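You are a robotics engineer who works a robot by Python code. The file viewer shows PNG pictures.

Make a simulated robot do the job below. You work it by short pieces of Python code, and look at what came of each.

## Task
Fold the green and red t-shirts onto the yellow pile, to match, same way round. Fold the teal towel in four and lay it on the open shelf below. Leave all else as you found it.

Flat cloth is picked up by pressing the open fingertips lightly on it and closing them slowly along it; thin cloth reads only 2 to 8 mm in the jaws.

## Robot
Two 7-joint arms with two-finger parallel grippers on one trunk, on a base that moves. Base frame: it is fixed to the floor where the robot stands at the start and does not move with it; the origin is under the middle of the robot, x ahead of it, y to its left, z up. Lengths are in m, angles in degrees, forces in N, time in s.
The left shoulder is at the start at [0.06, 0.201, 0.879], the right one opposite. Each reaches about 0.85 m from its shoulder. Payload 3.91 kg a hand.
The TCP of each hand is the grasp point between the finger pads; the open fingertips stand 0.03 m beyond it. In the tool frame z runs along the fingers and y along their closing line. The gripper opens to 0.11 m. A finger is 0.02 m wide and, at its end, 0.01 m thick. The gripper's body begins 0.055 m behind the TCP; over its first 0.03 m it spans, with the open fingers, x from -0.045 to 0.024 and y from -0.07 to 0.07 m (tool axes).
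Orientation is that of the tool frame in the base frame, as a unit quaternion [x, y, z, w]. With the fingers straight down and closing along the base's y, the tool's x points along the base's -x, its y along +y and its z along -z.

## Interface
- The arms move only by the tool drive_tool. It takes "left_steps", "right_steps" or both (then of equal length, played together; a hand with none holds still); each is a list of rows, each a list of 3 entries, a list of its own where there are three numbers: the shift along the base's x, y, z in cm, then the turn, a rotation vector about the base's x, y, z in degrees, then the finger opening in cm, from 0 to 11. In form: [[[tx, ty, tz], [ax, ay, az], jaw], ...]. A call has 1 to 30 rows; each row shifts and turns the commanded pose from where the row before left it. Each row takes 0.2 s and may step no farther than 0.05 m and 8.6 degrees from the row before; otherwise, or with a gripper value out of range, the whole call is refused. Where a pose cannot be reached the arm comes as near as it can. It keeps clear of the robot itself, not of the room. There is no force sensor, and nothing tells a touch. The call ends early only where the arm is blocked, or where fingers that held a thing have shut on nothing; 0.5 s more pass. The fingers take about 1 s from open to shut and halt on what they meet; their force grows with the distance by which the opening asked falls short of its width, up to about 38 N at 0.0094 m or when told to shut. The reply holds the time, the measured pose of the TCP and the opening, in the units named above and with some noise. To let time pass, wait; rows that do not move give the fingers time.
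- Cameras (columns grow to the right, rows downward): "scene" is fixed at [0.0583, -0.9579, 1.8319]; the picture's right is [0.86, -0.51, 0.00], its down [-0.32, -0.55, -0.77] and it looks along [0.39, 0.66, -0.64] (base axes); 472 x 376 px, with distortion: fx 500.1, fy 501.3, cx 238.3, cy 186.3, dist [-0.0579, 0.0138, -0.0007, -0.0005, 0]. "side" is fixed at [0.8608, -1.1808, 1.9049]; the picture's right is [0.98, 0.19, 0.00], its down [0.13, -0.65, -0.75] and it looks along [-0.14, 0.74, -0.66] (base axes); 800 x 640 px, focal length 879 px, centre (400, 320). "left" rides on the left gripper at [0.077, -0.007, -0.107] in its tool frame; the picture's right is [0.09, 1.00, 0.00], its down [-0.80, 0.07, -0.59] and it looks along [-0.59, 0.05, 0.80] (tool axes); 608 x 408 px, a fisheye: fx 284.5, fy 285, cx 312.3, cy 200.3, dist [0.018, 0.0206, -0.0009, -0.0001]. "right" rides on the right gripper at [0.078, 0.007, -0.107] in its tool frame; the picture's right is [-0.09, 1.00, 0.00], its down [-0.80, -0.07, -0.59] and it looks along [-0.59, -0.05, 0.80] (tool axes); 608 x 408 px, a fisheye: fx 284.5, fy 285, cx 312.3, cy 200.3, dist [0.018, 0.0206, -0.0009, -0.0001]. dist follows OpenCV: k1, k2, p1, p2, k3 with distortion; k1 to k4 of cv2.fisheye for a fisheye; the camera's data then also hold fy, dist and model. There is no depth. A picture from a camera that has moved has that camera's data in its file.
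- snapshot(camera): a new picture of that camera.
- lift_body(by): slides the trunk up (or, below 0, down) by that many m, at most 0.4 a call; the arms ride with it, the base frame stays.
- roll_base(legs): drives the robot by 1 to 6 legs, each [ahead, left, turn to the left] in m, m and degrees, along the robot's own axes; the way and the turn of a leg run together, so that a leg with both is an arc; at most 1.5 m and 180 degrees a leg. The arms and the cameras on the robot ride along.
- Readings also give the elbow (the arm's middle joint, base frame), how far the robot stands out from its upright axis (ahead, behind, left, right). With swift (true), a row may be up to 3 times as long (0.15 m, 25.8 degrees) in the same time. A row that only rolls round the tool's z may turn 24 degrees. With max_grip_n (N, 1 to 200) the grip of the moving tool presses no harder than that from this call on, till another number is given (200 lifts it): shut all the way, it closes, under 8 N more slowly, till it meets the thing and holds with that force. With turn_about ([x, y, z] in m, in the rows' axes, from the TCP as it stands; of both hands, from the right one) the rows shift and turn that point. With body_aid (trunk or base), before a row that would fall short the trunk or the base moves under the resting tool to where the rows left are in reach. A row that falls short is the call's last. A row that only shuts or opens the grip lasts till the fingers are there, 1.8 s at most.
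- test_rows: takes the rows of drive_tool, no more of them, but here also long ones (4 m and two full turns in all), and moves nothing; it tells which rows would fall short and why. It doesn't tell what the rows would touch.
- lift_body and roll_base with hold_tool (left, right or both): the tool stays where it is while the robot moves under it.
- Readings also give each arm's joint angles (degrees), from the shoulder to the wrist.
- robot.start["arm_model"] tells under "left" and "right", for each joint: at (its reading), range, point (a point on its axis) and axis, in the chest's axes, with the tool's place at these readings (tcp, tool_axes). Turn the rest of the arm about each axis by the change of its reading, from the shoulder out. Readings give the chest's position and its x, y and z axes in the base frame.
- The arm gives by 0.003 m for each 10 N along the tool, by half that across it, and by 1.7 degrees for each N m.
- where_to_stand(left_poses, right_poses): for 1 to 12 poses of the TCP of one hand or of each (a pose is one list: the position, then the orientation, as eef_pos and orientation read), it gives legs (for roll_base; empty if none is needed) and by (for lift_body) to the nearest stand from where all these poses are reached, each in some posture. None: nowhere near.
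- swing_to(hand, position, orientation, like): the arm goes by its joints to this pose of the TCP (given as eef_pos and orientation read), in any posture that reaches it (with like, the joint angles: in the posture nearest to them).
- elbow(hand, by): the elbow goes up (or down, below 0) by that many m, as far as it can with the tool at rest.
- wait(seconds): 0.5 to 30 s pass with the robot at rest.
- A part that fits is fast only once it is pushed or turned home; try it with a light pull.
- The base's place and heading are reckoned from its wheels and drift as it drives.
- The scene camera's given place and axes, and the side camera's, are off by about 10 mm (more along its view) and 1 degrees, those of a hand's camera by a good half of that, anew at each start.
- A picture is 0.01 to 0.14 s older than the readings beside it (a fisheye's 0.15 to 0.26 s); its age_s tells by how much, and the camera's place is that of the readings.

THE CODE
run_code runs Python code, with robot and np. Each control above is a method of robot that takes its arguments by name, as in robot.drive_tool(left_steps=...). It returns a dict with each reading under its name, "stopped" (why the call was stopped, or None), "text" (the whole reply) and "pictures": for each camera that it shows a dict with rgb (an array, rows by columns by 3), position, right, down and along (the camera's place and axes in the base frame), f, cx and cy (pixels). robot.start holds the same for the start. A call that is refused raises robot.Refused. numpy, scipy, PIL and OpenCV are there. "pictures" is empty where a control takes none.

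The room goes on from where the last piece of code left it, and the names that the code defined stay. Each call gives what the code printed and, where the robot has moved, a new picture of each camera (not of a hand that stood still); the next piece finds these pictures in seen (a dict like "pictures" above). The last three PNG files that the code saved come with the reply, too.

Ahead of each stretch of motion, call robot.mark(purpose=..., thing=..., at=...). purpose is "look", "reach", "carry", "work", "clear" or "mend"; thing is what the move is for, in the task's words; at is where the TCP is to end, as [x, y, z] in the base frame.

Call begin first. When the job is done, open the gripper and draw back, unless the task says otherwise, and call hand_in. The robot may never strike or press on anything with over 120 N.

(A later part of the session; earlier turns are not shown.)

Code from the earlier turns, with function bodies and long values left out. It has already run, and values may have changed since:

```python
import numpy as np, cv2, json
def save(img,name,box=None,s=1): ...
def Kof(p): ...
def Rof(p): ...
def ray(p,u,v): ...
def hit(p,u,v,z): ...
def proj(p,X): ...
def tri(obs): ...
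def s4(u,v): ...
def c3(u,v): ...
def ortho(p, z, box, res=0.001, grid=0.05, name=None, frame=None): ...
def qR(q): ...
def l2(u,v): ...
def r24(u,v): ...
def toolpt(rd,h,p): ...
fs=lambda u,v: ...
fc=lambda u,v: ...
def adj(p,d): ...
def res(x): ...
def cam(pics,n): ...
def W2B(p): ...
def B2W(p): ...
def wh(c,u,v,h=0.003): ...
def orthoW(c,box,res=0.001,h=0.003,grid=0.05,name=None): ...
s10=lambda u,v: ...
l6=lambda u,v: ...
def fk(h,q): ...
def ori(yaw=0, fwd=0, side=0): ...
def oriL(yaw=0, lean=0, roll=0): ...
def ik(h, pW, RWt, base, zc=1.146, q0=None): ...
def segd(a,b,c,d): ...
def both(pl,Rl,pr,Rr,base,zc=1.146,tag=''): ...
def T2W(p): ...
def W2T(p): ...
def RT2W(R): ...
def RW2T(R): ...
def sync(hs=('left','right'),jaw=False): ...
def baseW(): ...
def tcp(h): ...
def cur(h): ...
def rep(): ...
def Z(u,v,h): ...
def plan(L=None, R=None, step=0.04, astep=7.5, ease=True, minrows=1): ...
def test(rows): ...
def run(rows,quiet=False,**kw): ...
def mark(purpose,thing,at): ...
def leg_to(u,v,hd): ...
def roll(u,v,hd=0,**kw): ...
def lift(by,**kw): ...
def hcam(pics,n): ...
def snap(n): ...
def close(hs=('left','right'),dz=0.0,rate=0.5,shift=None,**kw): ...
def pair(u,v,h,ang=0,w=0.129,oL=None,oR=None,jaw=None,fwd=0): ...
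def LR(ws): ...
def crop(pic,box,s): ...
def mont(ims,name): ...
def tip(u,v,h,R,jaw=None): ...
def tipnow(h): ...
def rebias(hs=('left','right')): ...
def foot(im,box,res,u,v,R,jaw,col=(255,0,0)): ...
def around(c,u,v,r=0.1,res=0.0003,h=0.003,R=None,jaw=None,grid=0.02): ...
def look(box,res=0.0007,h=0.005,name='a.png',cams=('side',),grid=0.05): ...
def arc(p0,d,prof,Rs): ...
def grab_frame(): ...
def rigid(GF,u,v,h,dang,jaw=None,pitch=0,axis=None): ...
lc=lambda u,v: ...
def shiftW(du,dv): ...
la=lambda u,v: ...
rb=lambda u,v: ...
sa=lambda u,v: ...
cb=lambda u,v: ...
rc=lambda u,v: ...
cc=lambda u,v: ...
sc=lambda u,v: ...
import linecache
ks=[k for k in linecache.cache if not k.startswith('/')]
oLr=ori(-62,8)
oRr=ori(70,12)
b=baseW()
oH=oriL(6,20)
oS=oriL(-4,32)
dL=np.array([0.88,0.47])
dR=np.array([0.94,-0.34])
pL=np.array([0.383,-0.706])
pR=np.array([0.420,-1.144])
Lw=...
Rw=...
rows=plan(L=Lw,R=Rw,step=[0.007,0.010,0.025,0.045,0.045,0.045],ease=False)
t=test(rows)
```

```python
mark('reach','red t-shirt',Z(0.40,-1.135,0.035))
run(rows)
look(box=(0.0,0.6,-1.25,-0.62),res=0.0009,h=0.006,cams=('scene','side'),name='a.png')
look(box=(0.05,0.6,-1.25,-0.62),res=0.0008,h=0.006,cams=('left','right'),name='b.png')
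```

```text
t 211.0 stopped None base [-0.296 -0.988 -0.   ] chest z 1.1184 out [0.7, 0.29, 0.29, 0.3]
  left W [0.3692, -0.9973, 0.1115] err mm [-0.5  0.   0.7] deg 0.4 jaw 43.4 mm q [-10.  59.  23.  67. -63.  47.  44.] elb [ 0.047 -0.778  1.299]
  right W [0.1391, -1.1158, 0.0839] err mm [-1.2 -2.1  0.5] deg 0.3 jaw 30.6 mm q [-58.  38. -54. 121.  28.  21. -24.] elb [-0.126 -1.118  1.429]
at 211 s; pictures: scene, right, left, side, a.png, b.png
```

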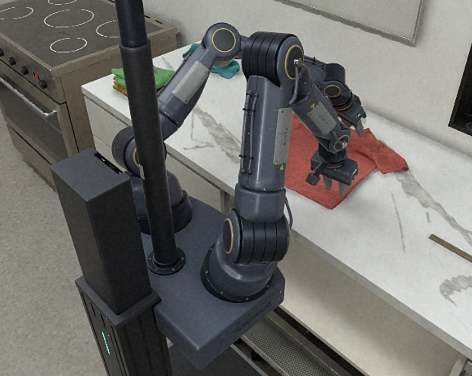

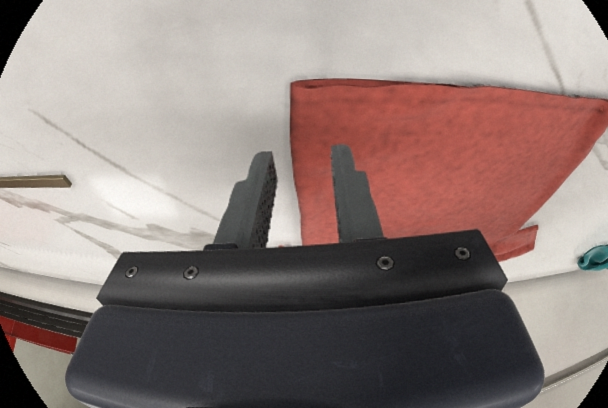

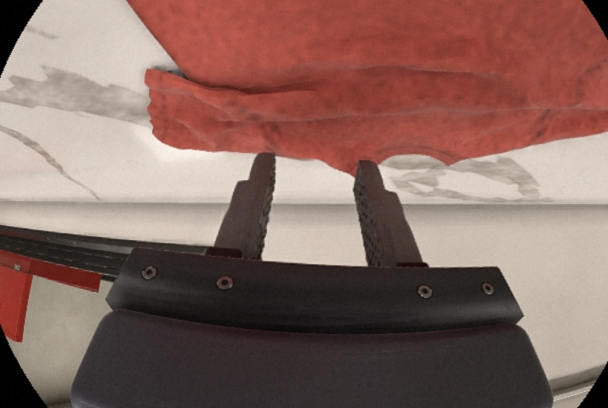

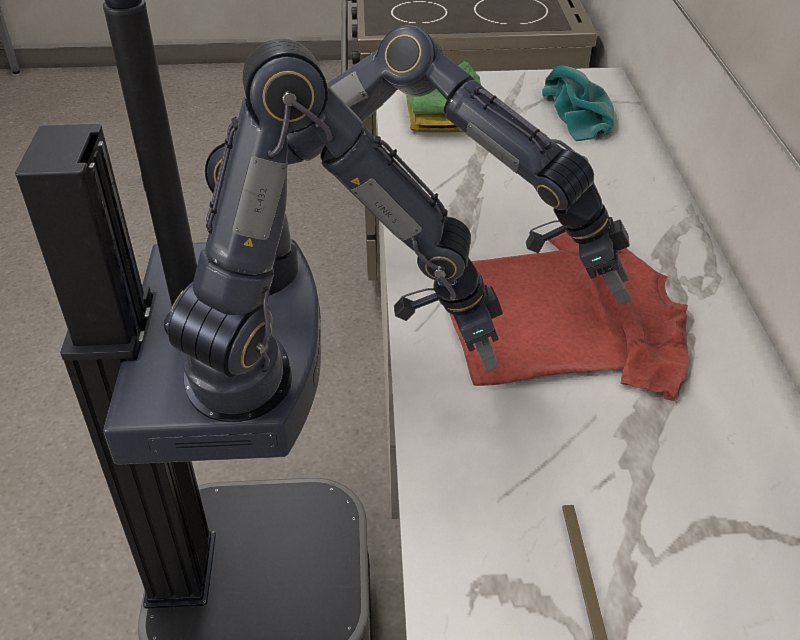

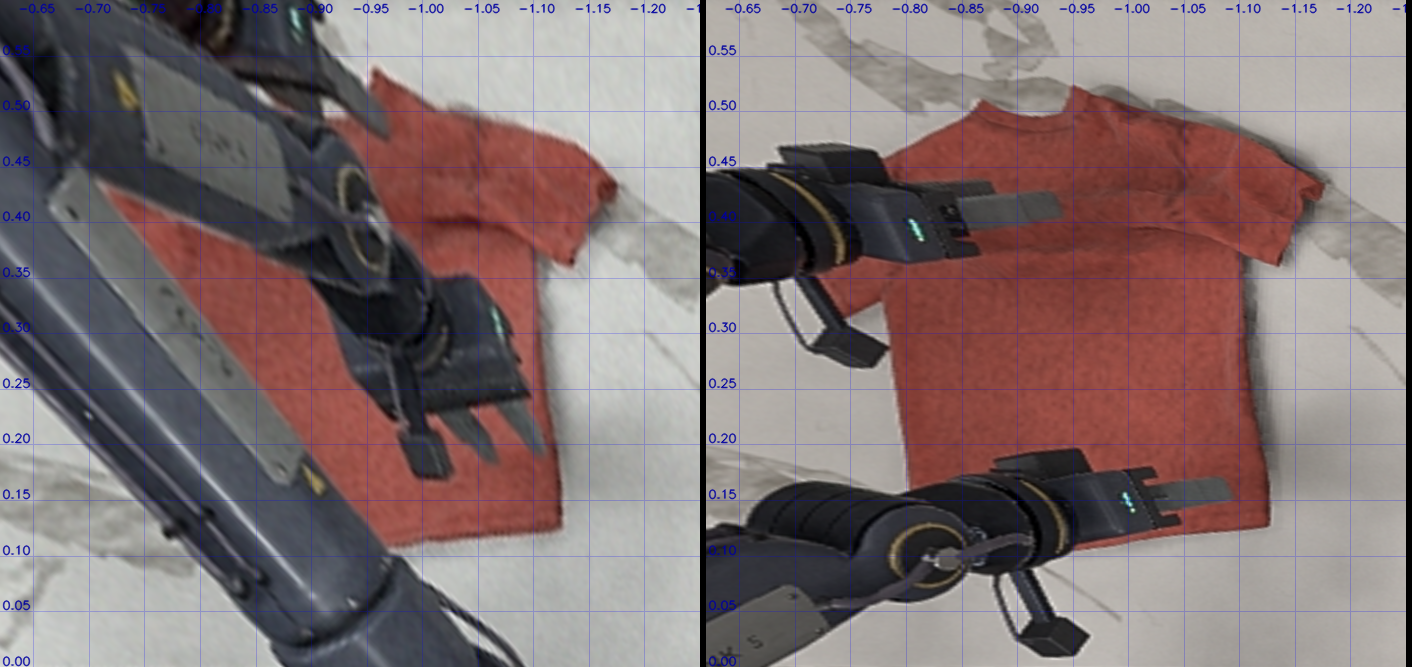

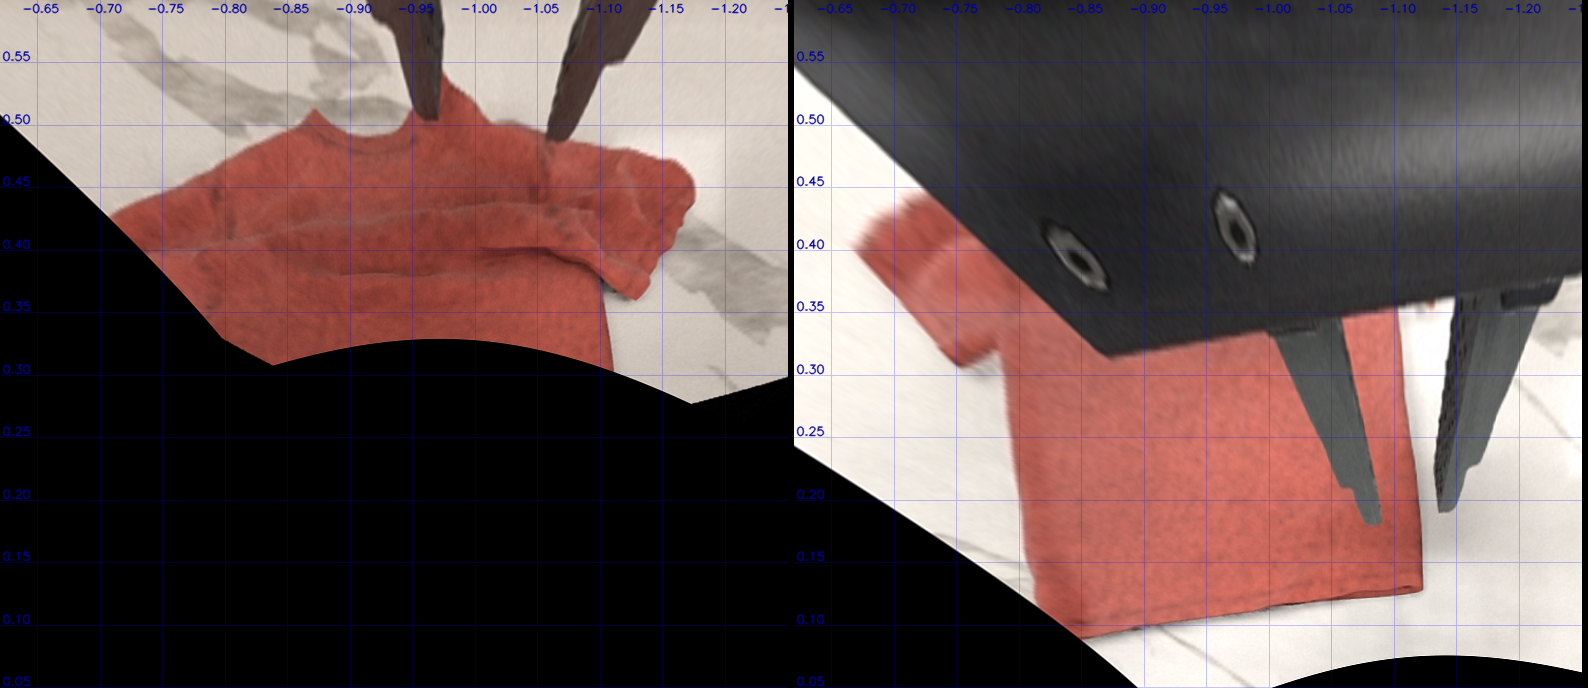

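```python
ang=7.8; e=np.array([np.cos(np.radians(ang)),np.sin(np.radians(ang))]); n=np.array([-e[1],e[0]]); c0=np.array([0.1065,-0.9685])
st=lambda p:((np.array(p)-c0)@e,(np.array(p)-c0)@n)
oH=oriL(7,18); oS=oriL(-8,32)
pH=np.array([0.147,-1.123])+0.014*n; pS=np.array([0.412,-1.147])
rows=plan(L=[tip(0.40,-1.11,0.07,oriL(-8,32),4.5),tip(*pS,0.04,oS,4.5)],R=[tip(*pH,0.035,oH,3.0),tip(*pH,0.022,oH,3.0)],step=[0.04,0.03])
t=test(rows)
if 'every row' in t:
    run(rows)
    L1=snap('left');R1=snap('right')
    mont([around(L1,*pS,R=oS,jaw=4.5,h=0.01),around(R1,*pH,R=oH,jaw=3.0,h=0.005)],'a.png')
    mont([crop(L1,(130,0,480,260),2.5),crop(snap('side'),(580,320,720,430),6)],'b.png')
```

```text
6 rows: every row is in reach
t 213.4 stopped None base [-0.296 -0.988 -0.   ] chest z 1.1184 out [0.72, 0.29, 0.3, 0.3]
  left W [0.3962, -1.1457, 0.0658] err mm [-0.  -0.9  0.3] deg 0.4 jaw 43.4 mm q [-27.  85.  23.  30. -62.  56.  43.] elb [ 0.062 -0.919  1.201]
  right W [0.1357, -1.1116, 0.0515] err mm [-0.2 -1.3  0.9] deg 0.5 jaw 30.6 mm q [-53.  42. -48. 122.  32.  16. -23.] elb [-0.101 -1.109  1.417]
at 213 s; pictures: scene, right, left, side, a.png, b.png
```

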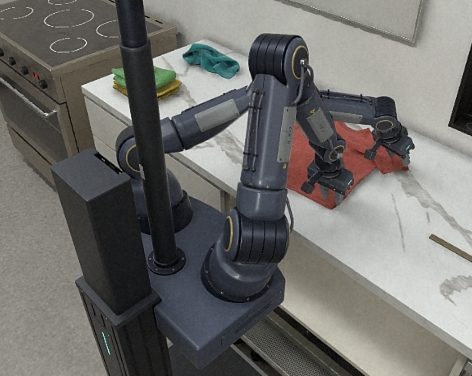

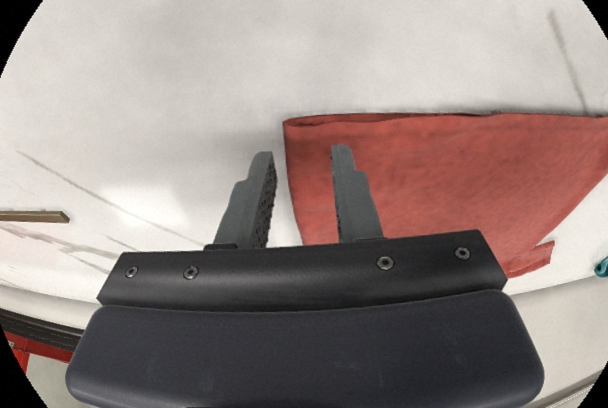

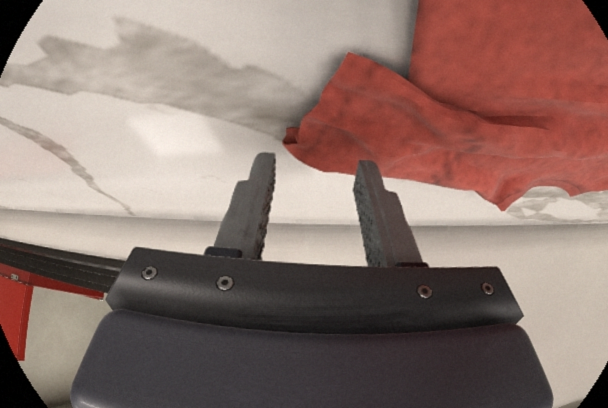

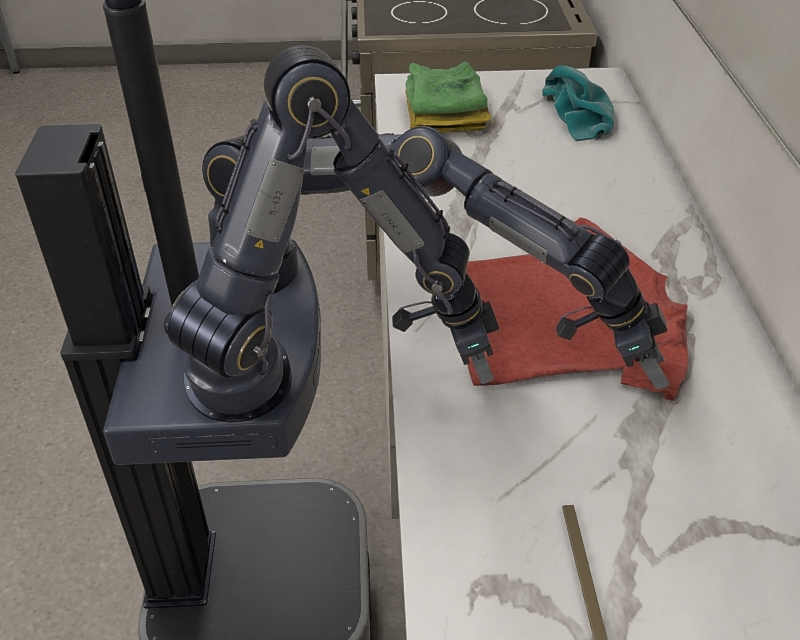

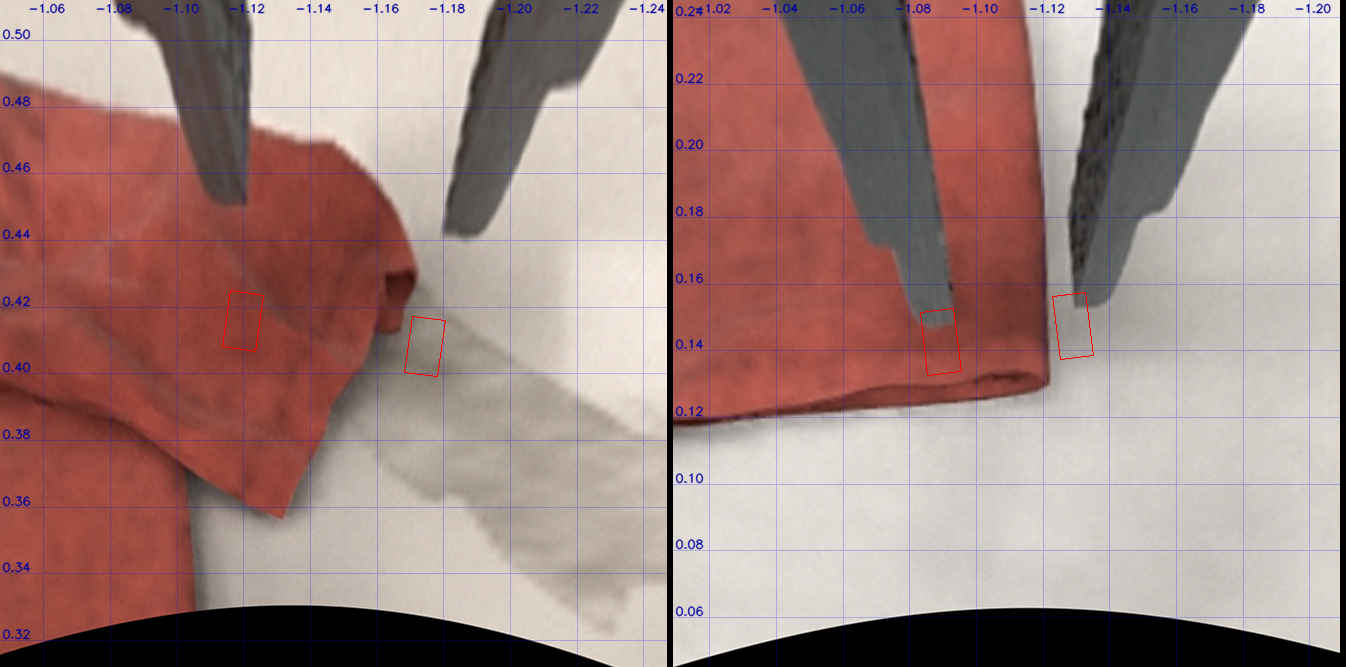

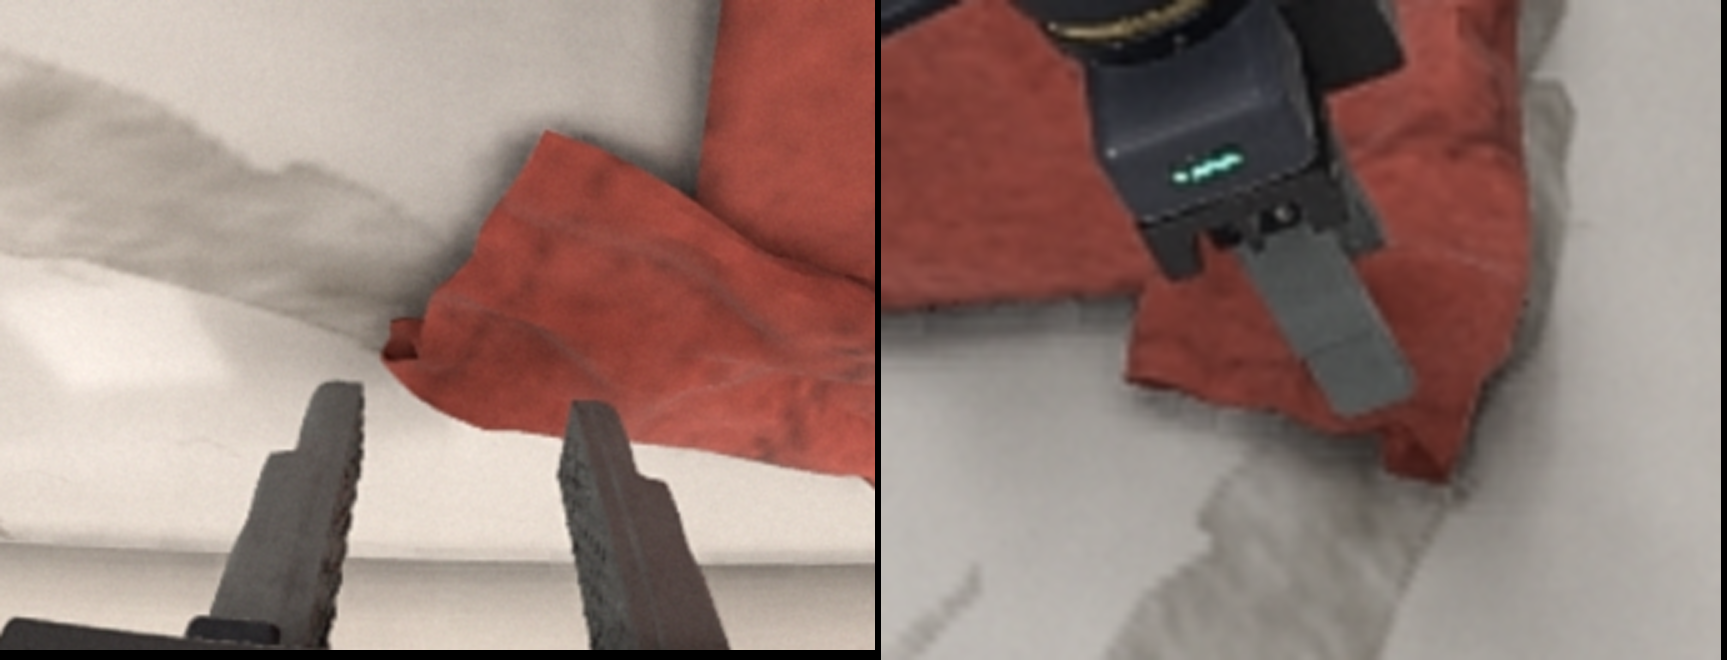

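```python
pS=np.array([0.419,-1.151]); pH=np.array([0.148,-1.107])
rows=plan(L=[tip(*pS,0.014,oS),tip(*pS,0.0062,oS)],R=[tip(*pH,0.010,oH),tip(*pH,0.004,oH)],step=[0.015,0.005])
t=test(rows)
run(rows)
close(shift={'left':[0.001,0.013,0],'right':[*(0.012*n),0]},rate=0.5)
print(tipnow('left'),tipnow('right'),st(tipnow('left')[:2]),st(tipnow('right')[:2]))
mont([crop(snap('left'),(130,0,480,260),2.5),crop(snap('right'),(130,0,480,260),2.5)],'a.png')
```

```text
5 rows: every row is in reach
t 214.7 stopped None base [-0.296 -0.988 -0.   ] chest z 1.1186 out [0.73, 0.29, 0.3, 0.3]
  left W [0.4033, -1.1498, 0.0345] err mm [-0.  -1.   2.8] deg 0.4 jaw 43.2 mm q [-27.  90.  22.  25. -62.  54.  42.] elb [ 0.064 -0.931  1.173]
  right W [0.138, -1.1091, 0.0348] err mm [-0.8 -0.9  2.2] deg 0.3 jaw 30.7 mm q [-49.  44. -44. 121.  33.  13. -24.] elb [-0.084 -1.109  1.409]
t 216.8 stopped None base [-0.296 -0.988 -0.   ] chest z 1.1185 out [0.73, 0.29, 0.29, 0.3]
  left W [0.4045, -1.1381, 0.0345] err mm [ 0.3 -2.3  2.8] deg 0.5 jaw 2.6 mm q [-25.  87.  21.  30. -62.  52.  44.] elb [ 0.067 -0.919  1.183]
  right W [0.1372, -1.0985, 0.0349] err mm [-0.  -2.3  2.3] deg 0.3 jaw 3.0 mm q [-51.  45. -44. 121.  33.  14. -22.] elb [-0.088 -1.098  1.407]
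[ 0.42  -1.14   0.009] [ 0.146 -1.097  0.006] (np.float64(0.2877547695472873), np.float64(-0.21279753432936777)) (np.float64(0.02188378791034579), np.float64(-0.13313423335376023))
at 217 s; pictures: scene, right, left, side, a.png
```

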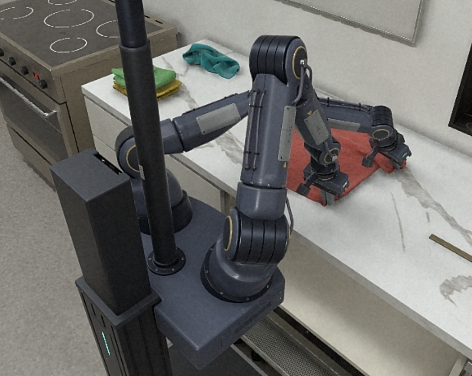

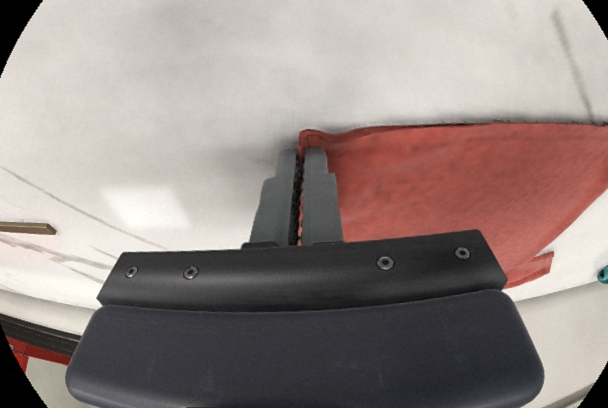

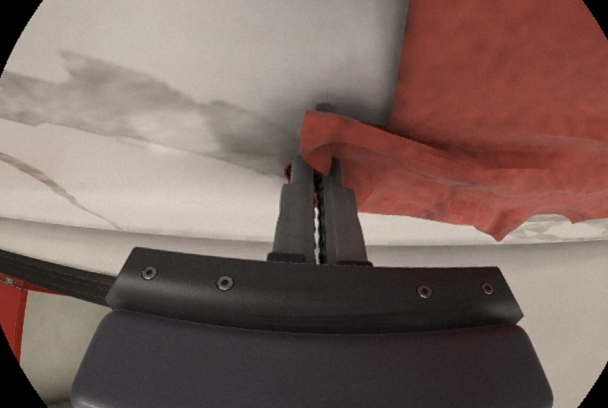

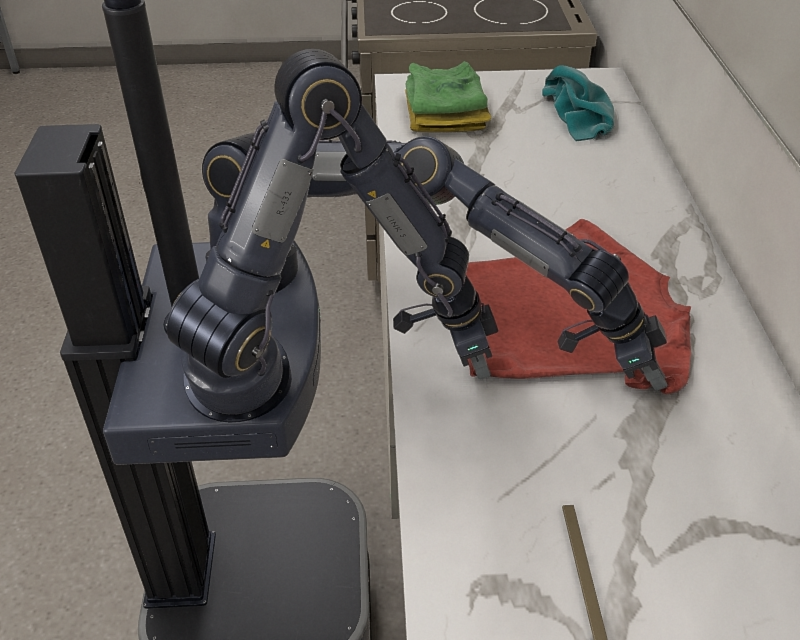

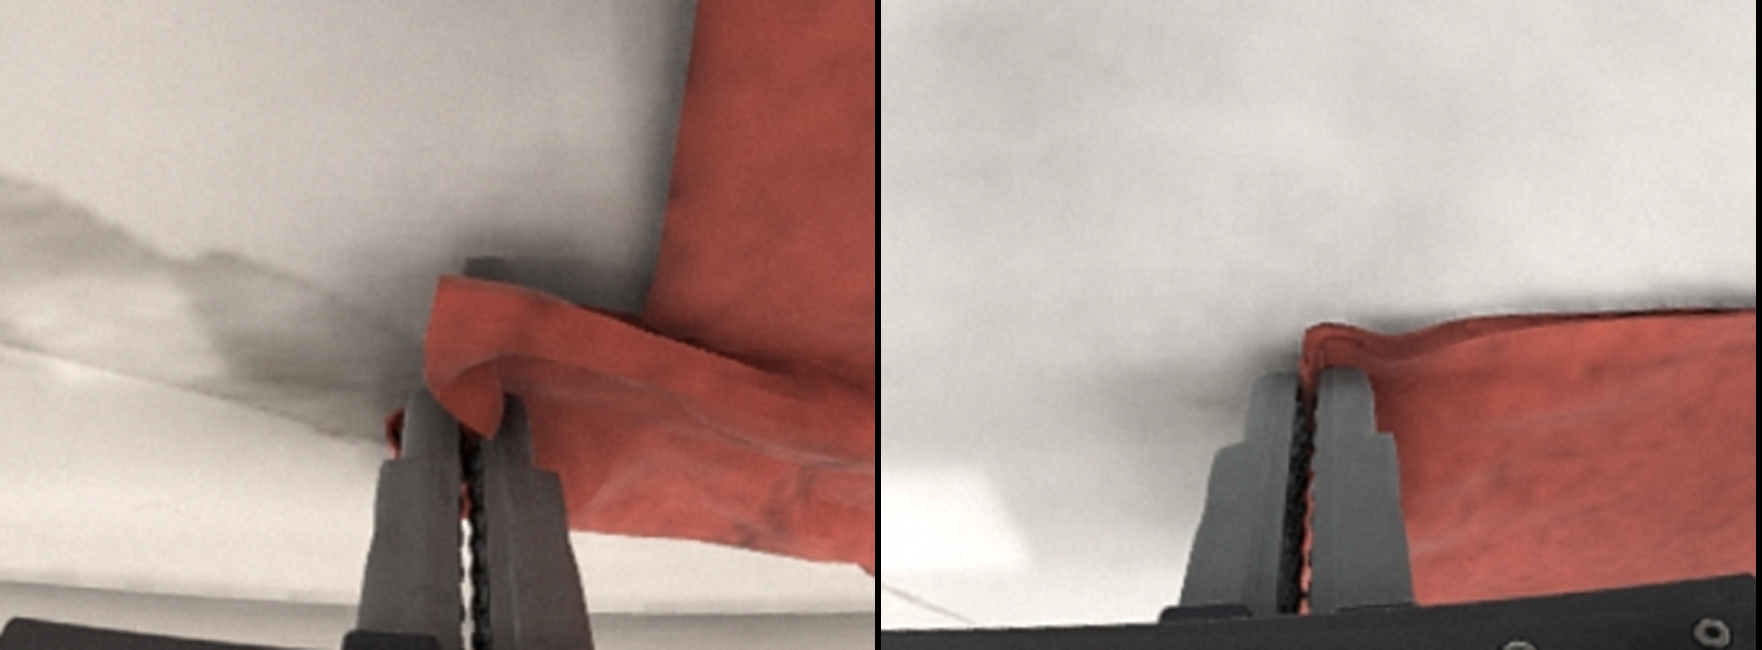

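```python
P=lambda s,t: c0+s*e+t*n
Lw=[tip(*P(0.300,-0.198),0.055,oriL(-5,33,-2)),tip(*P(0.305,-0.098),0.102,oriL(0,30,-8)),tip(*P(0.305,-0.008),0.072,oriL(6,26,-13)),tip(*P(0.305,0.031),0.024,oriL(8,23,-15))]
Rw=[tip(*P(0.019,-0.125),0.024,oriL(7,17,-2)),tip(*P(0.018,-0.094),0.038,oriL(8,15,-8)),tip(*P(0.019,-0.065),0.029,oriL(8,13,-13)),tip(*P(0.020,-0.051),0.013,oriL(8,12,-15))]
rows=plan(L=Lw,R=Rw,step=0.028)
t=test(rows)
if 'every row' in t:
    mark('work','red t-shirt',Lw[-1][0])
    run(rows)
    look((0.05,0.6,-1.2,-0.62),0.0008,cams=('side','scene'),h=0.008)
```

```text
13 rows: every row is in reach
t 220.6 stopped None base [-0.296 -0.988 -0.   ] chest z 1.1176 out [0.71, 0.29, 0.38, 0.29]
  left W [0.3927, -0.8915, 0.0509] err mm [ 0.6 -1.2  0.2] deg 0.1 jaw 2.6 mm q [  8.  62.  30.  65. -54.  43.  39.] elb [ 0.058 -0.696  1.251]
  right W [0.1255, -1.0108, 0.0419] err mm [-0.7 -1.3  0.5] deg 0.3 jaw 2.9 mm q [-77.  68. -59. 107.  30.  38.   4.] elb [-0.168 -0.948  1.342]
at 221 s; pictures: scene, right, left, side, a.png
```

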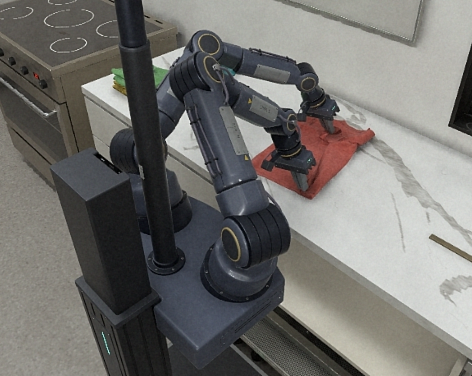

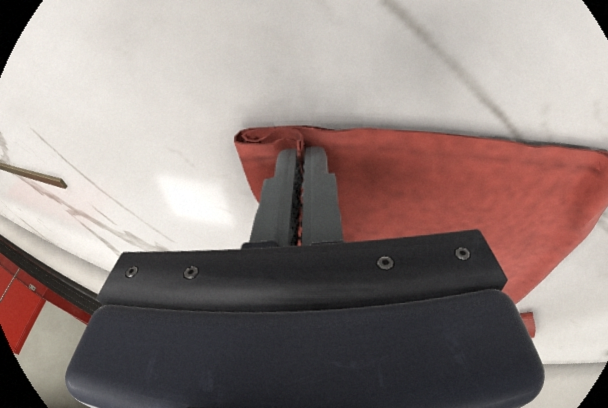

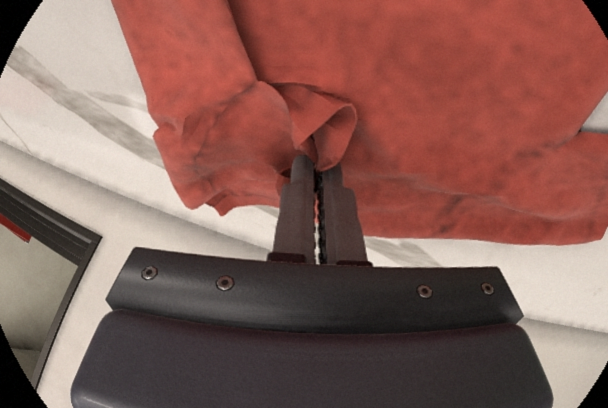

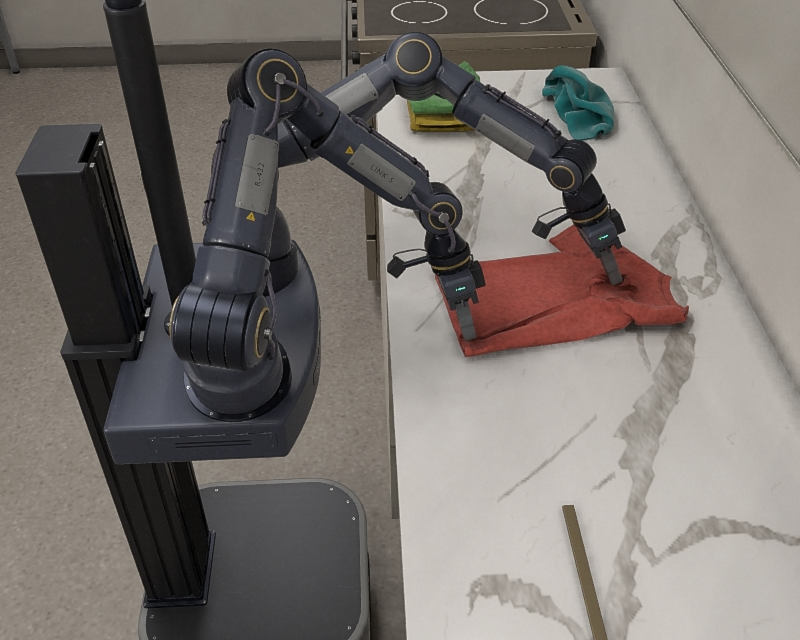

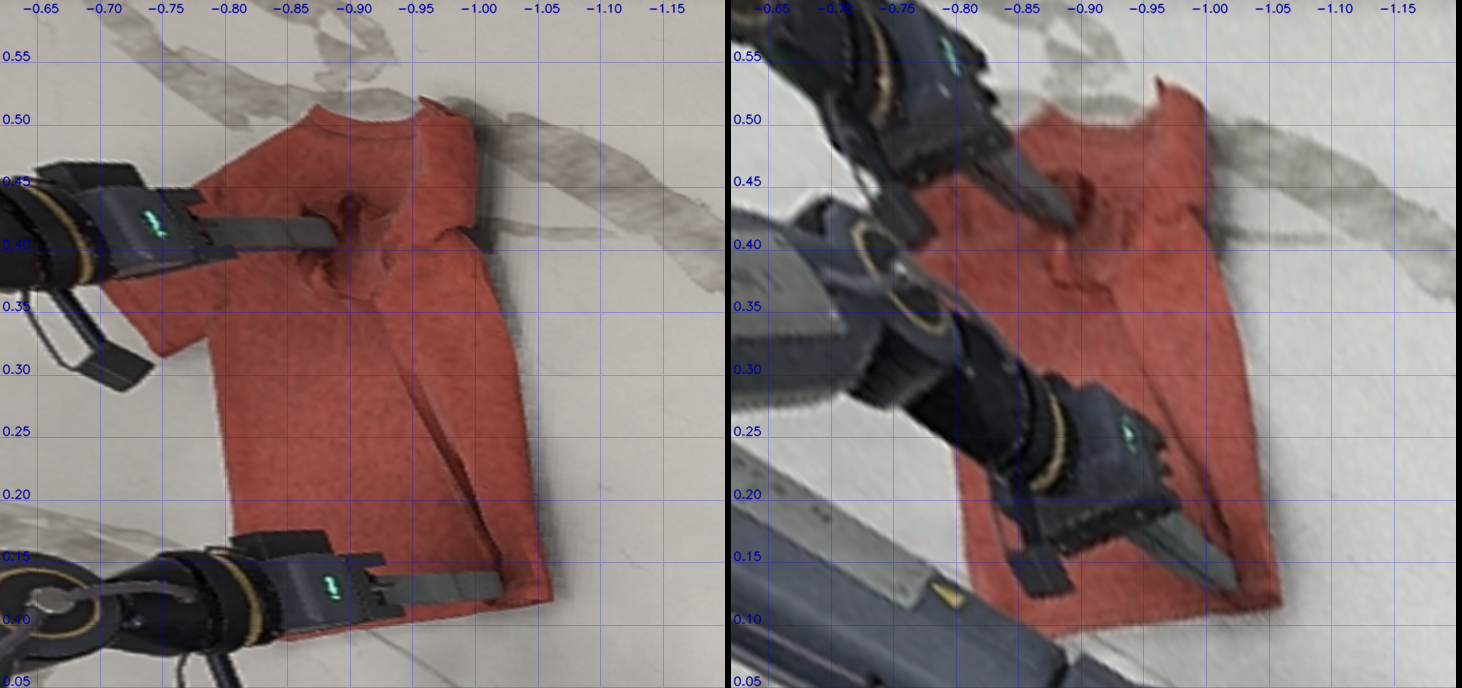

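```python
L1=snap('left');S1=snap('side');C1=snap('scene')
mont([crop(L1,(150,20,430,250),3),crop(S1,(570,250,700,345),7)],'a.png')
mont([crop(C1,(300,105,385,175),9),crop(snap('right'),(200,80,400,230),4)],'b.png')
```

```text
at 221 s; pictures: a.png, b.png
```

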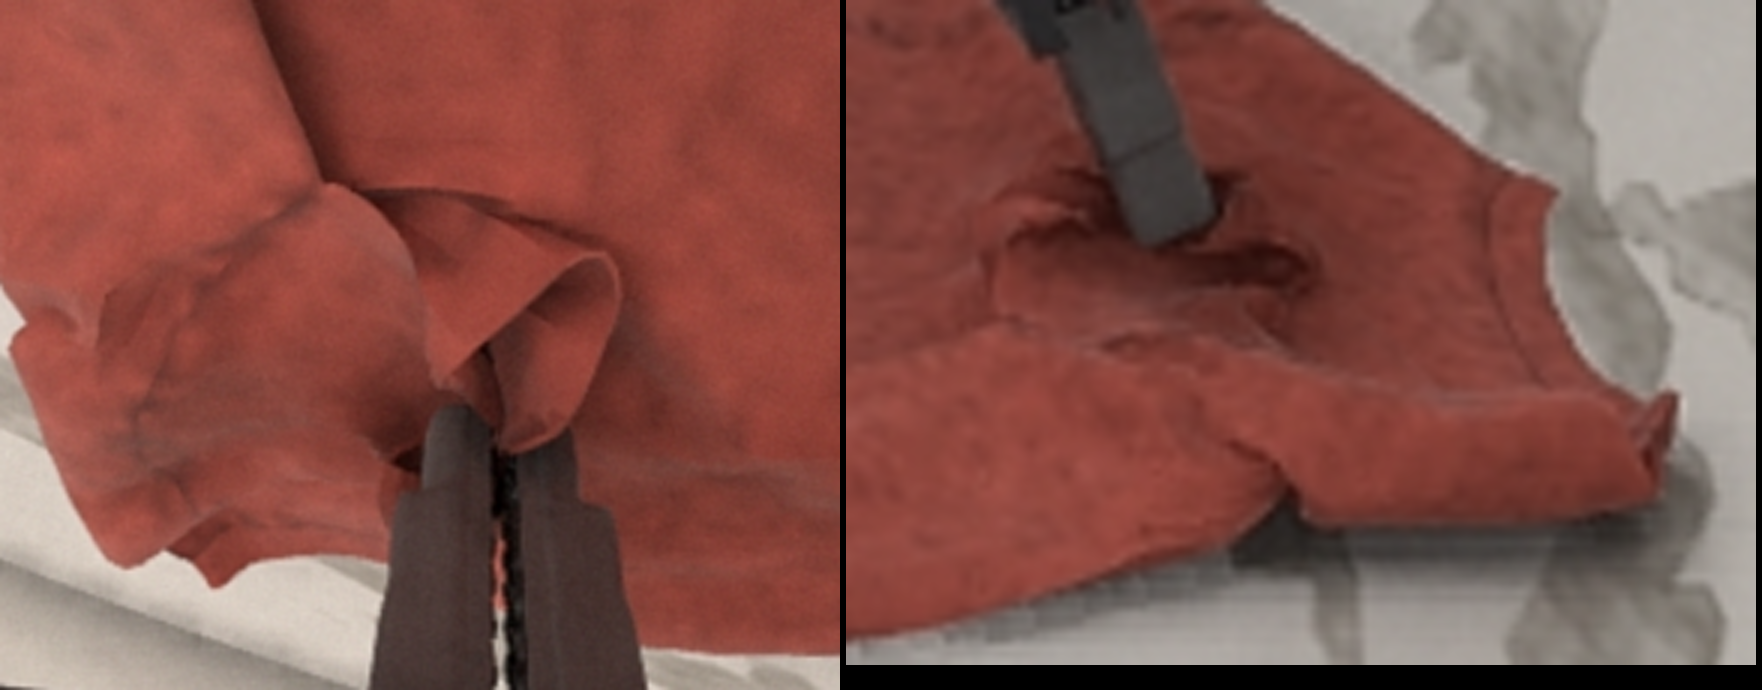

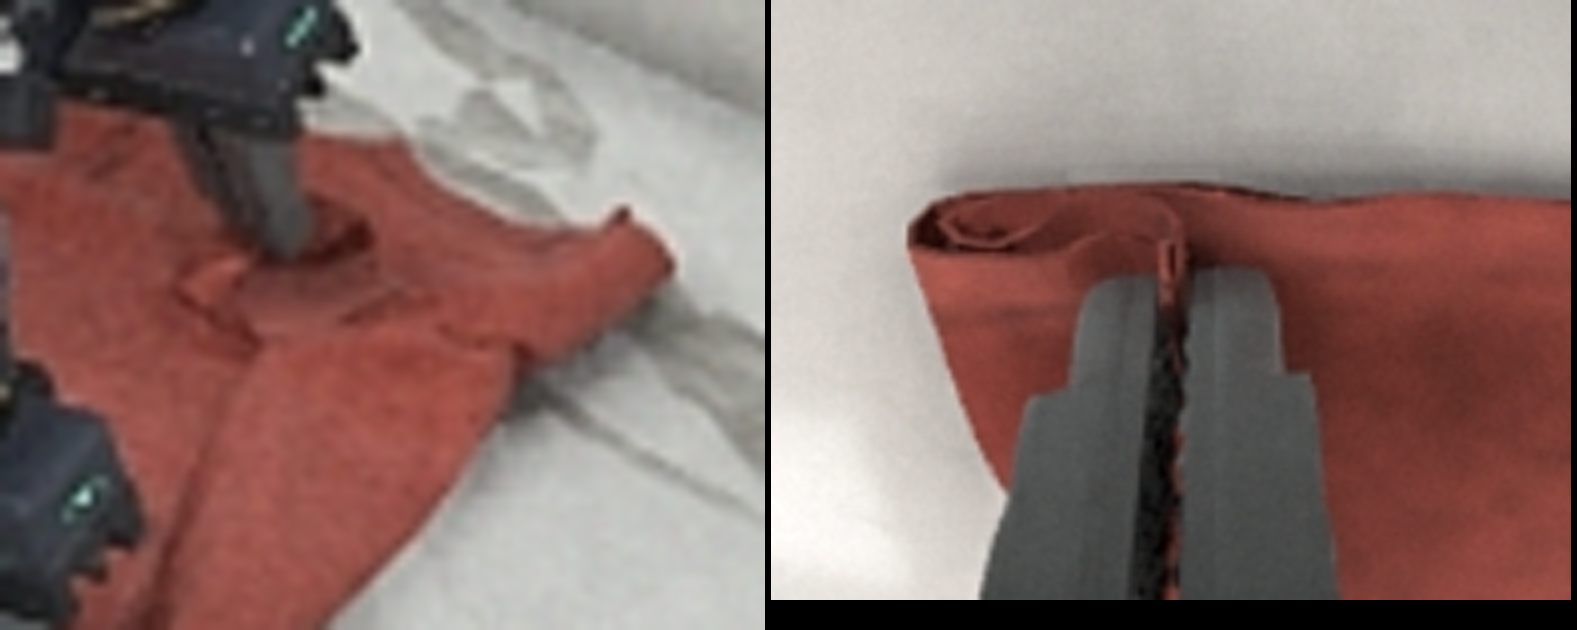

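```python
oa=oriL(8,23,-15); ob=oriL(8,12,-15)
Lw=[tip(*P(0.307,0.039),0.021,oa,0),tip(*P(0.307,0.048),0.020,oa,2.0),tip(*P(0.307,0.068),0.022,oriL(8,23,-14),4.2),tip(*P(0.307,0.085),0.042,oriL(9,22,-8),4.2),tip(*P(0.31,0.075),0.075,oriL(14,20,0),4.2)]
Rw=[tip(*P(0.020,-0.050),0.012,ob,0),tip(*P(0.020,-0.042),0.012,ob,2.0),tip(*P(0.020,-0.024),0.014,oriL(8,12,-14),3.6),tip(*P(0.020,-0.005),0.03,oriL(8,12,-8),3.6),tip(*P(0.02,-0.01),0.06,oriL(8,12,0),3.0)]
rows=plan(L=Lw,R=Rw,step=[0.010,0.008,0.012,0.022,0.035],ease=False)
t=test(rows)
if 'every row' in t:
    mark('clear','red t-shirt',Lw[-1][0])
    run(rows,quiet=True)
    b=baseW()
    mark('reach','red t-shirt',Z(0.39,-0.695,0.035))
    roll(b[0],b[1]+0.155,0)
    look((0.05,0.6,-1.1,-0.6),0.0008,cams=('side','scene'),h=0.008)
    look((0.05,0.6,-1.1,-0.6),0.0008,cams=('left','right'),h=0.006,name='b.png')
```

```text
7 rows: every row is in reach
t 224.3 stopped None base [-0.297 -0.838  0.4  ] chest z 1.1183 out [0.72, 0.29, 0.33, 0.29]
  left W [0.3929, -0.7005, 0.1036] err mm [0. 0. 0.] deg 0.0 jaw 41.0 mm q [ -1.  60.  22.  56. -55.  62.  46.] elb [ 0.052 -0.581  1.281]
  right W [0.1199, -0.8233, 0.0892] err mm [0. 0. 0.] deg 0.0 jaw 30.2 mm q [-75.  55. -56. 108.  34.  40.  -3.] elb [-0.168 -0.853  1.393]
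at 224 s; pictures: scene, right, left, side, a.png, b.png
```

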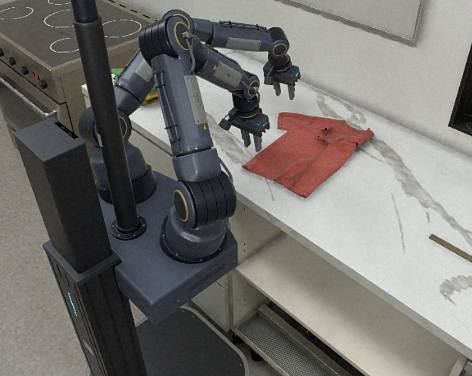

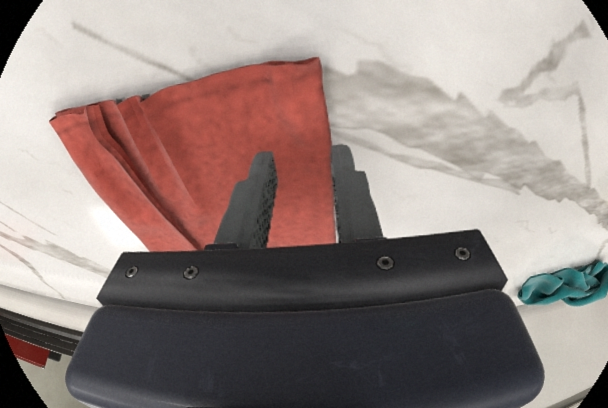

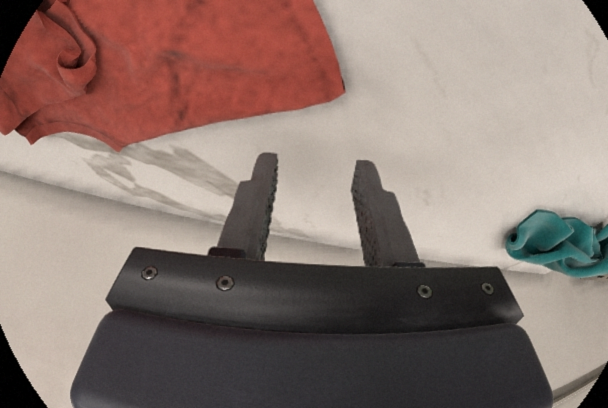

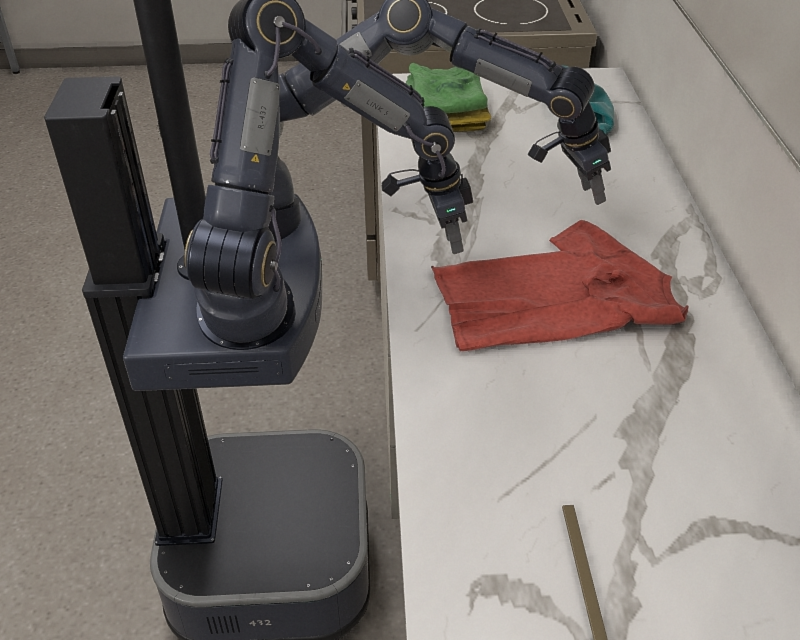

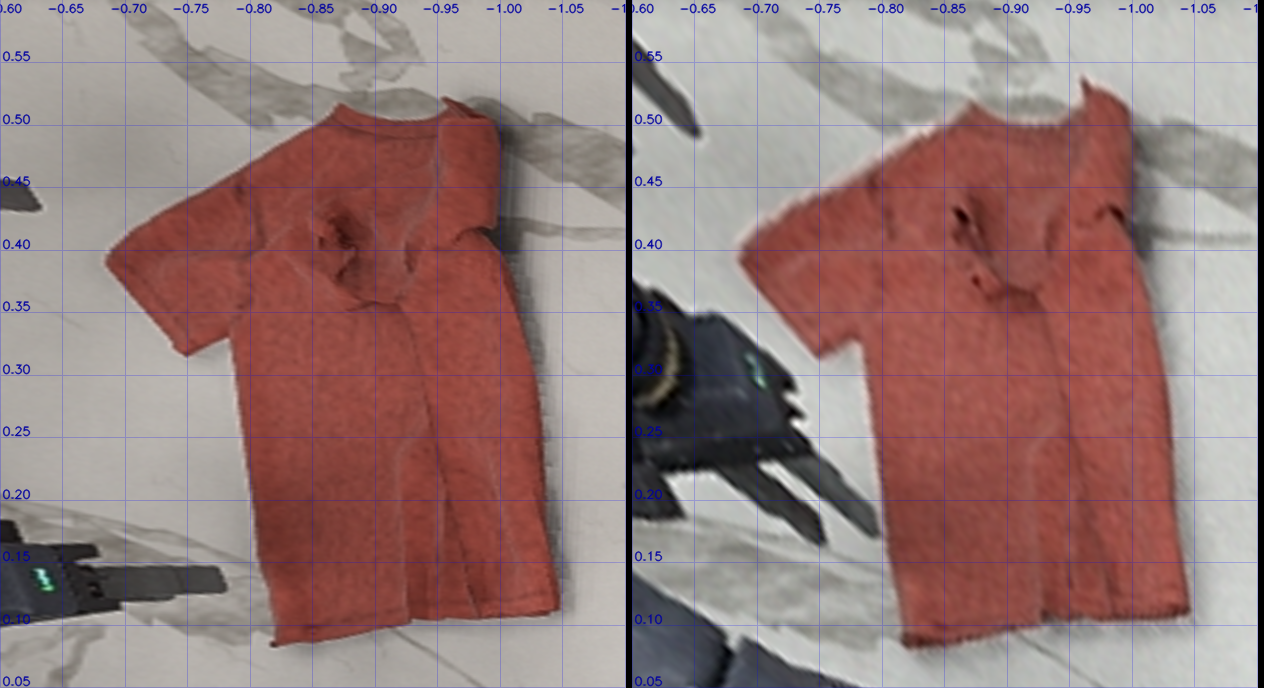

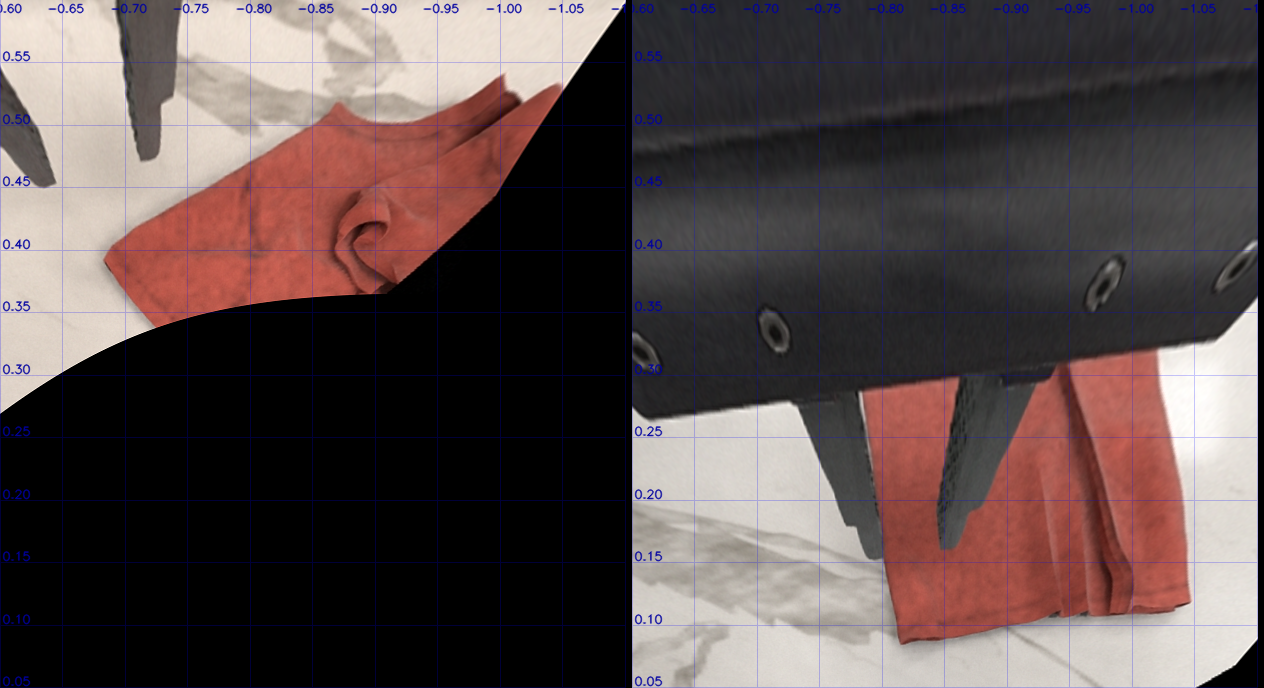

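```python
L1=snap('left');R1=snap('right');S1=snap('side');C1=snap('scene')
mont([crop(R1,(30,40,350,250),3),crop(L1,(0,0,200,160),4)],'a.png')
mont([crop(S1,(420,205,700,360),6)],'b.png')
```

```text
at 224 s; pictures: a.png, b.png
```

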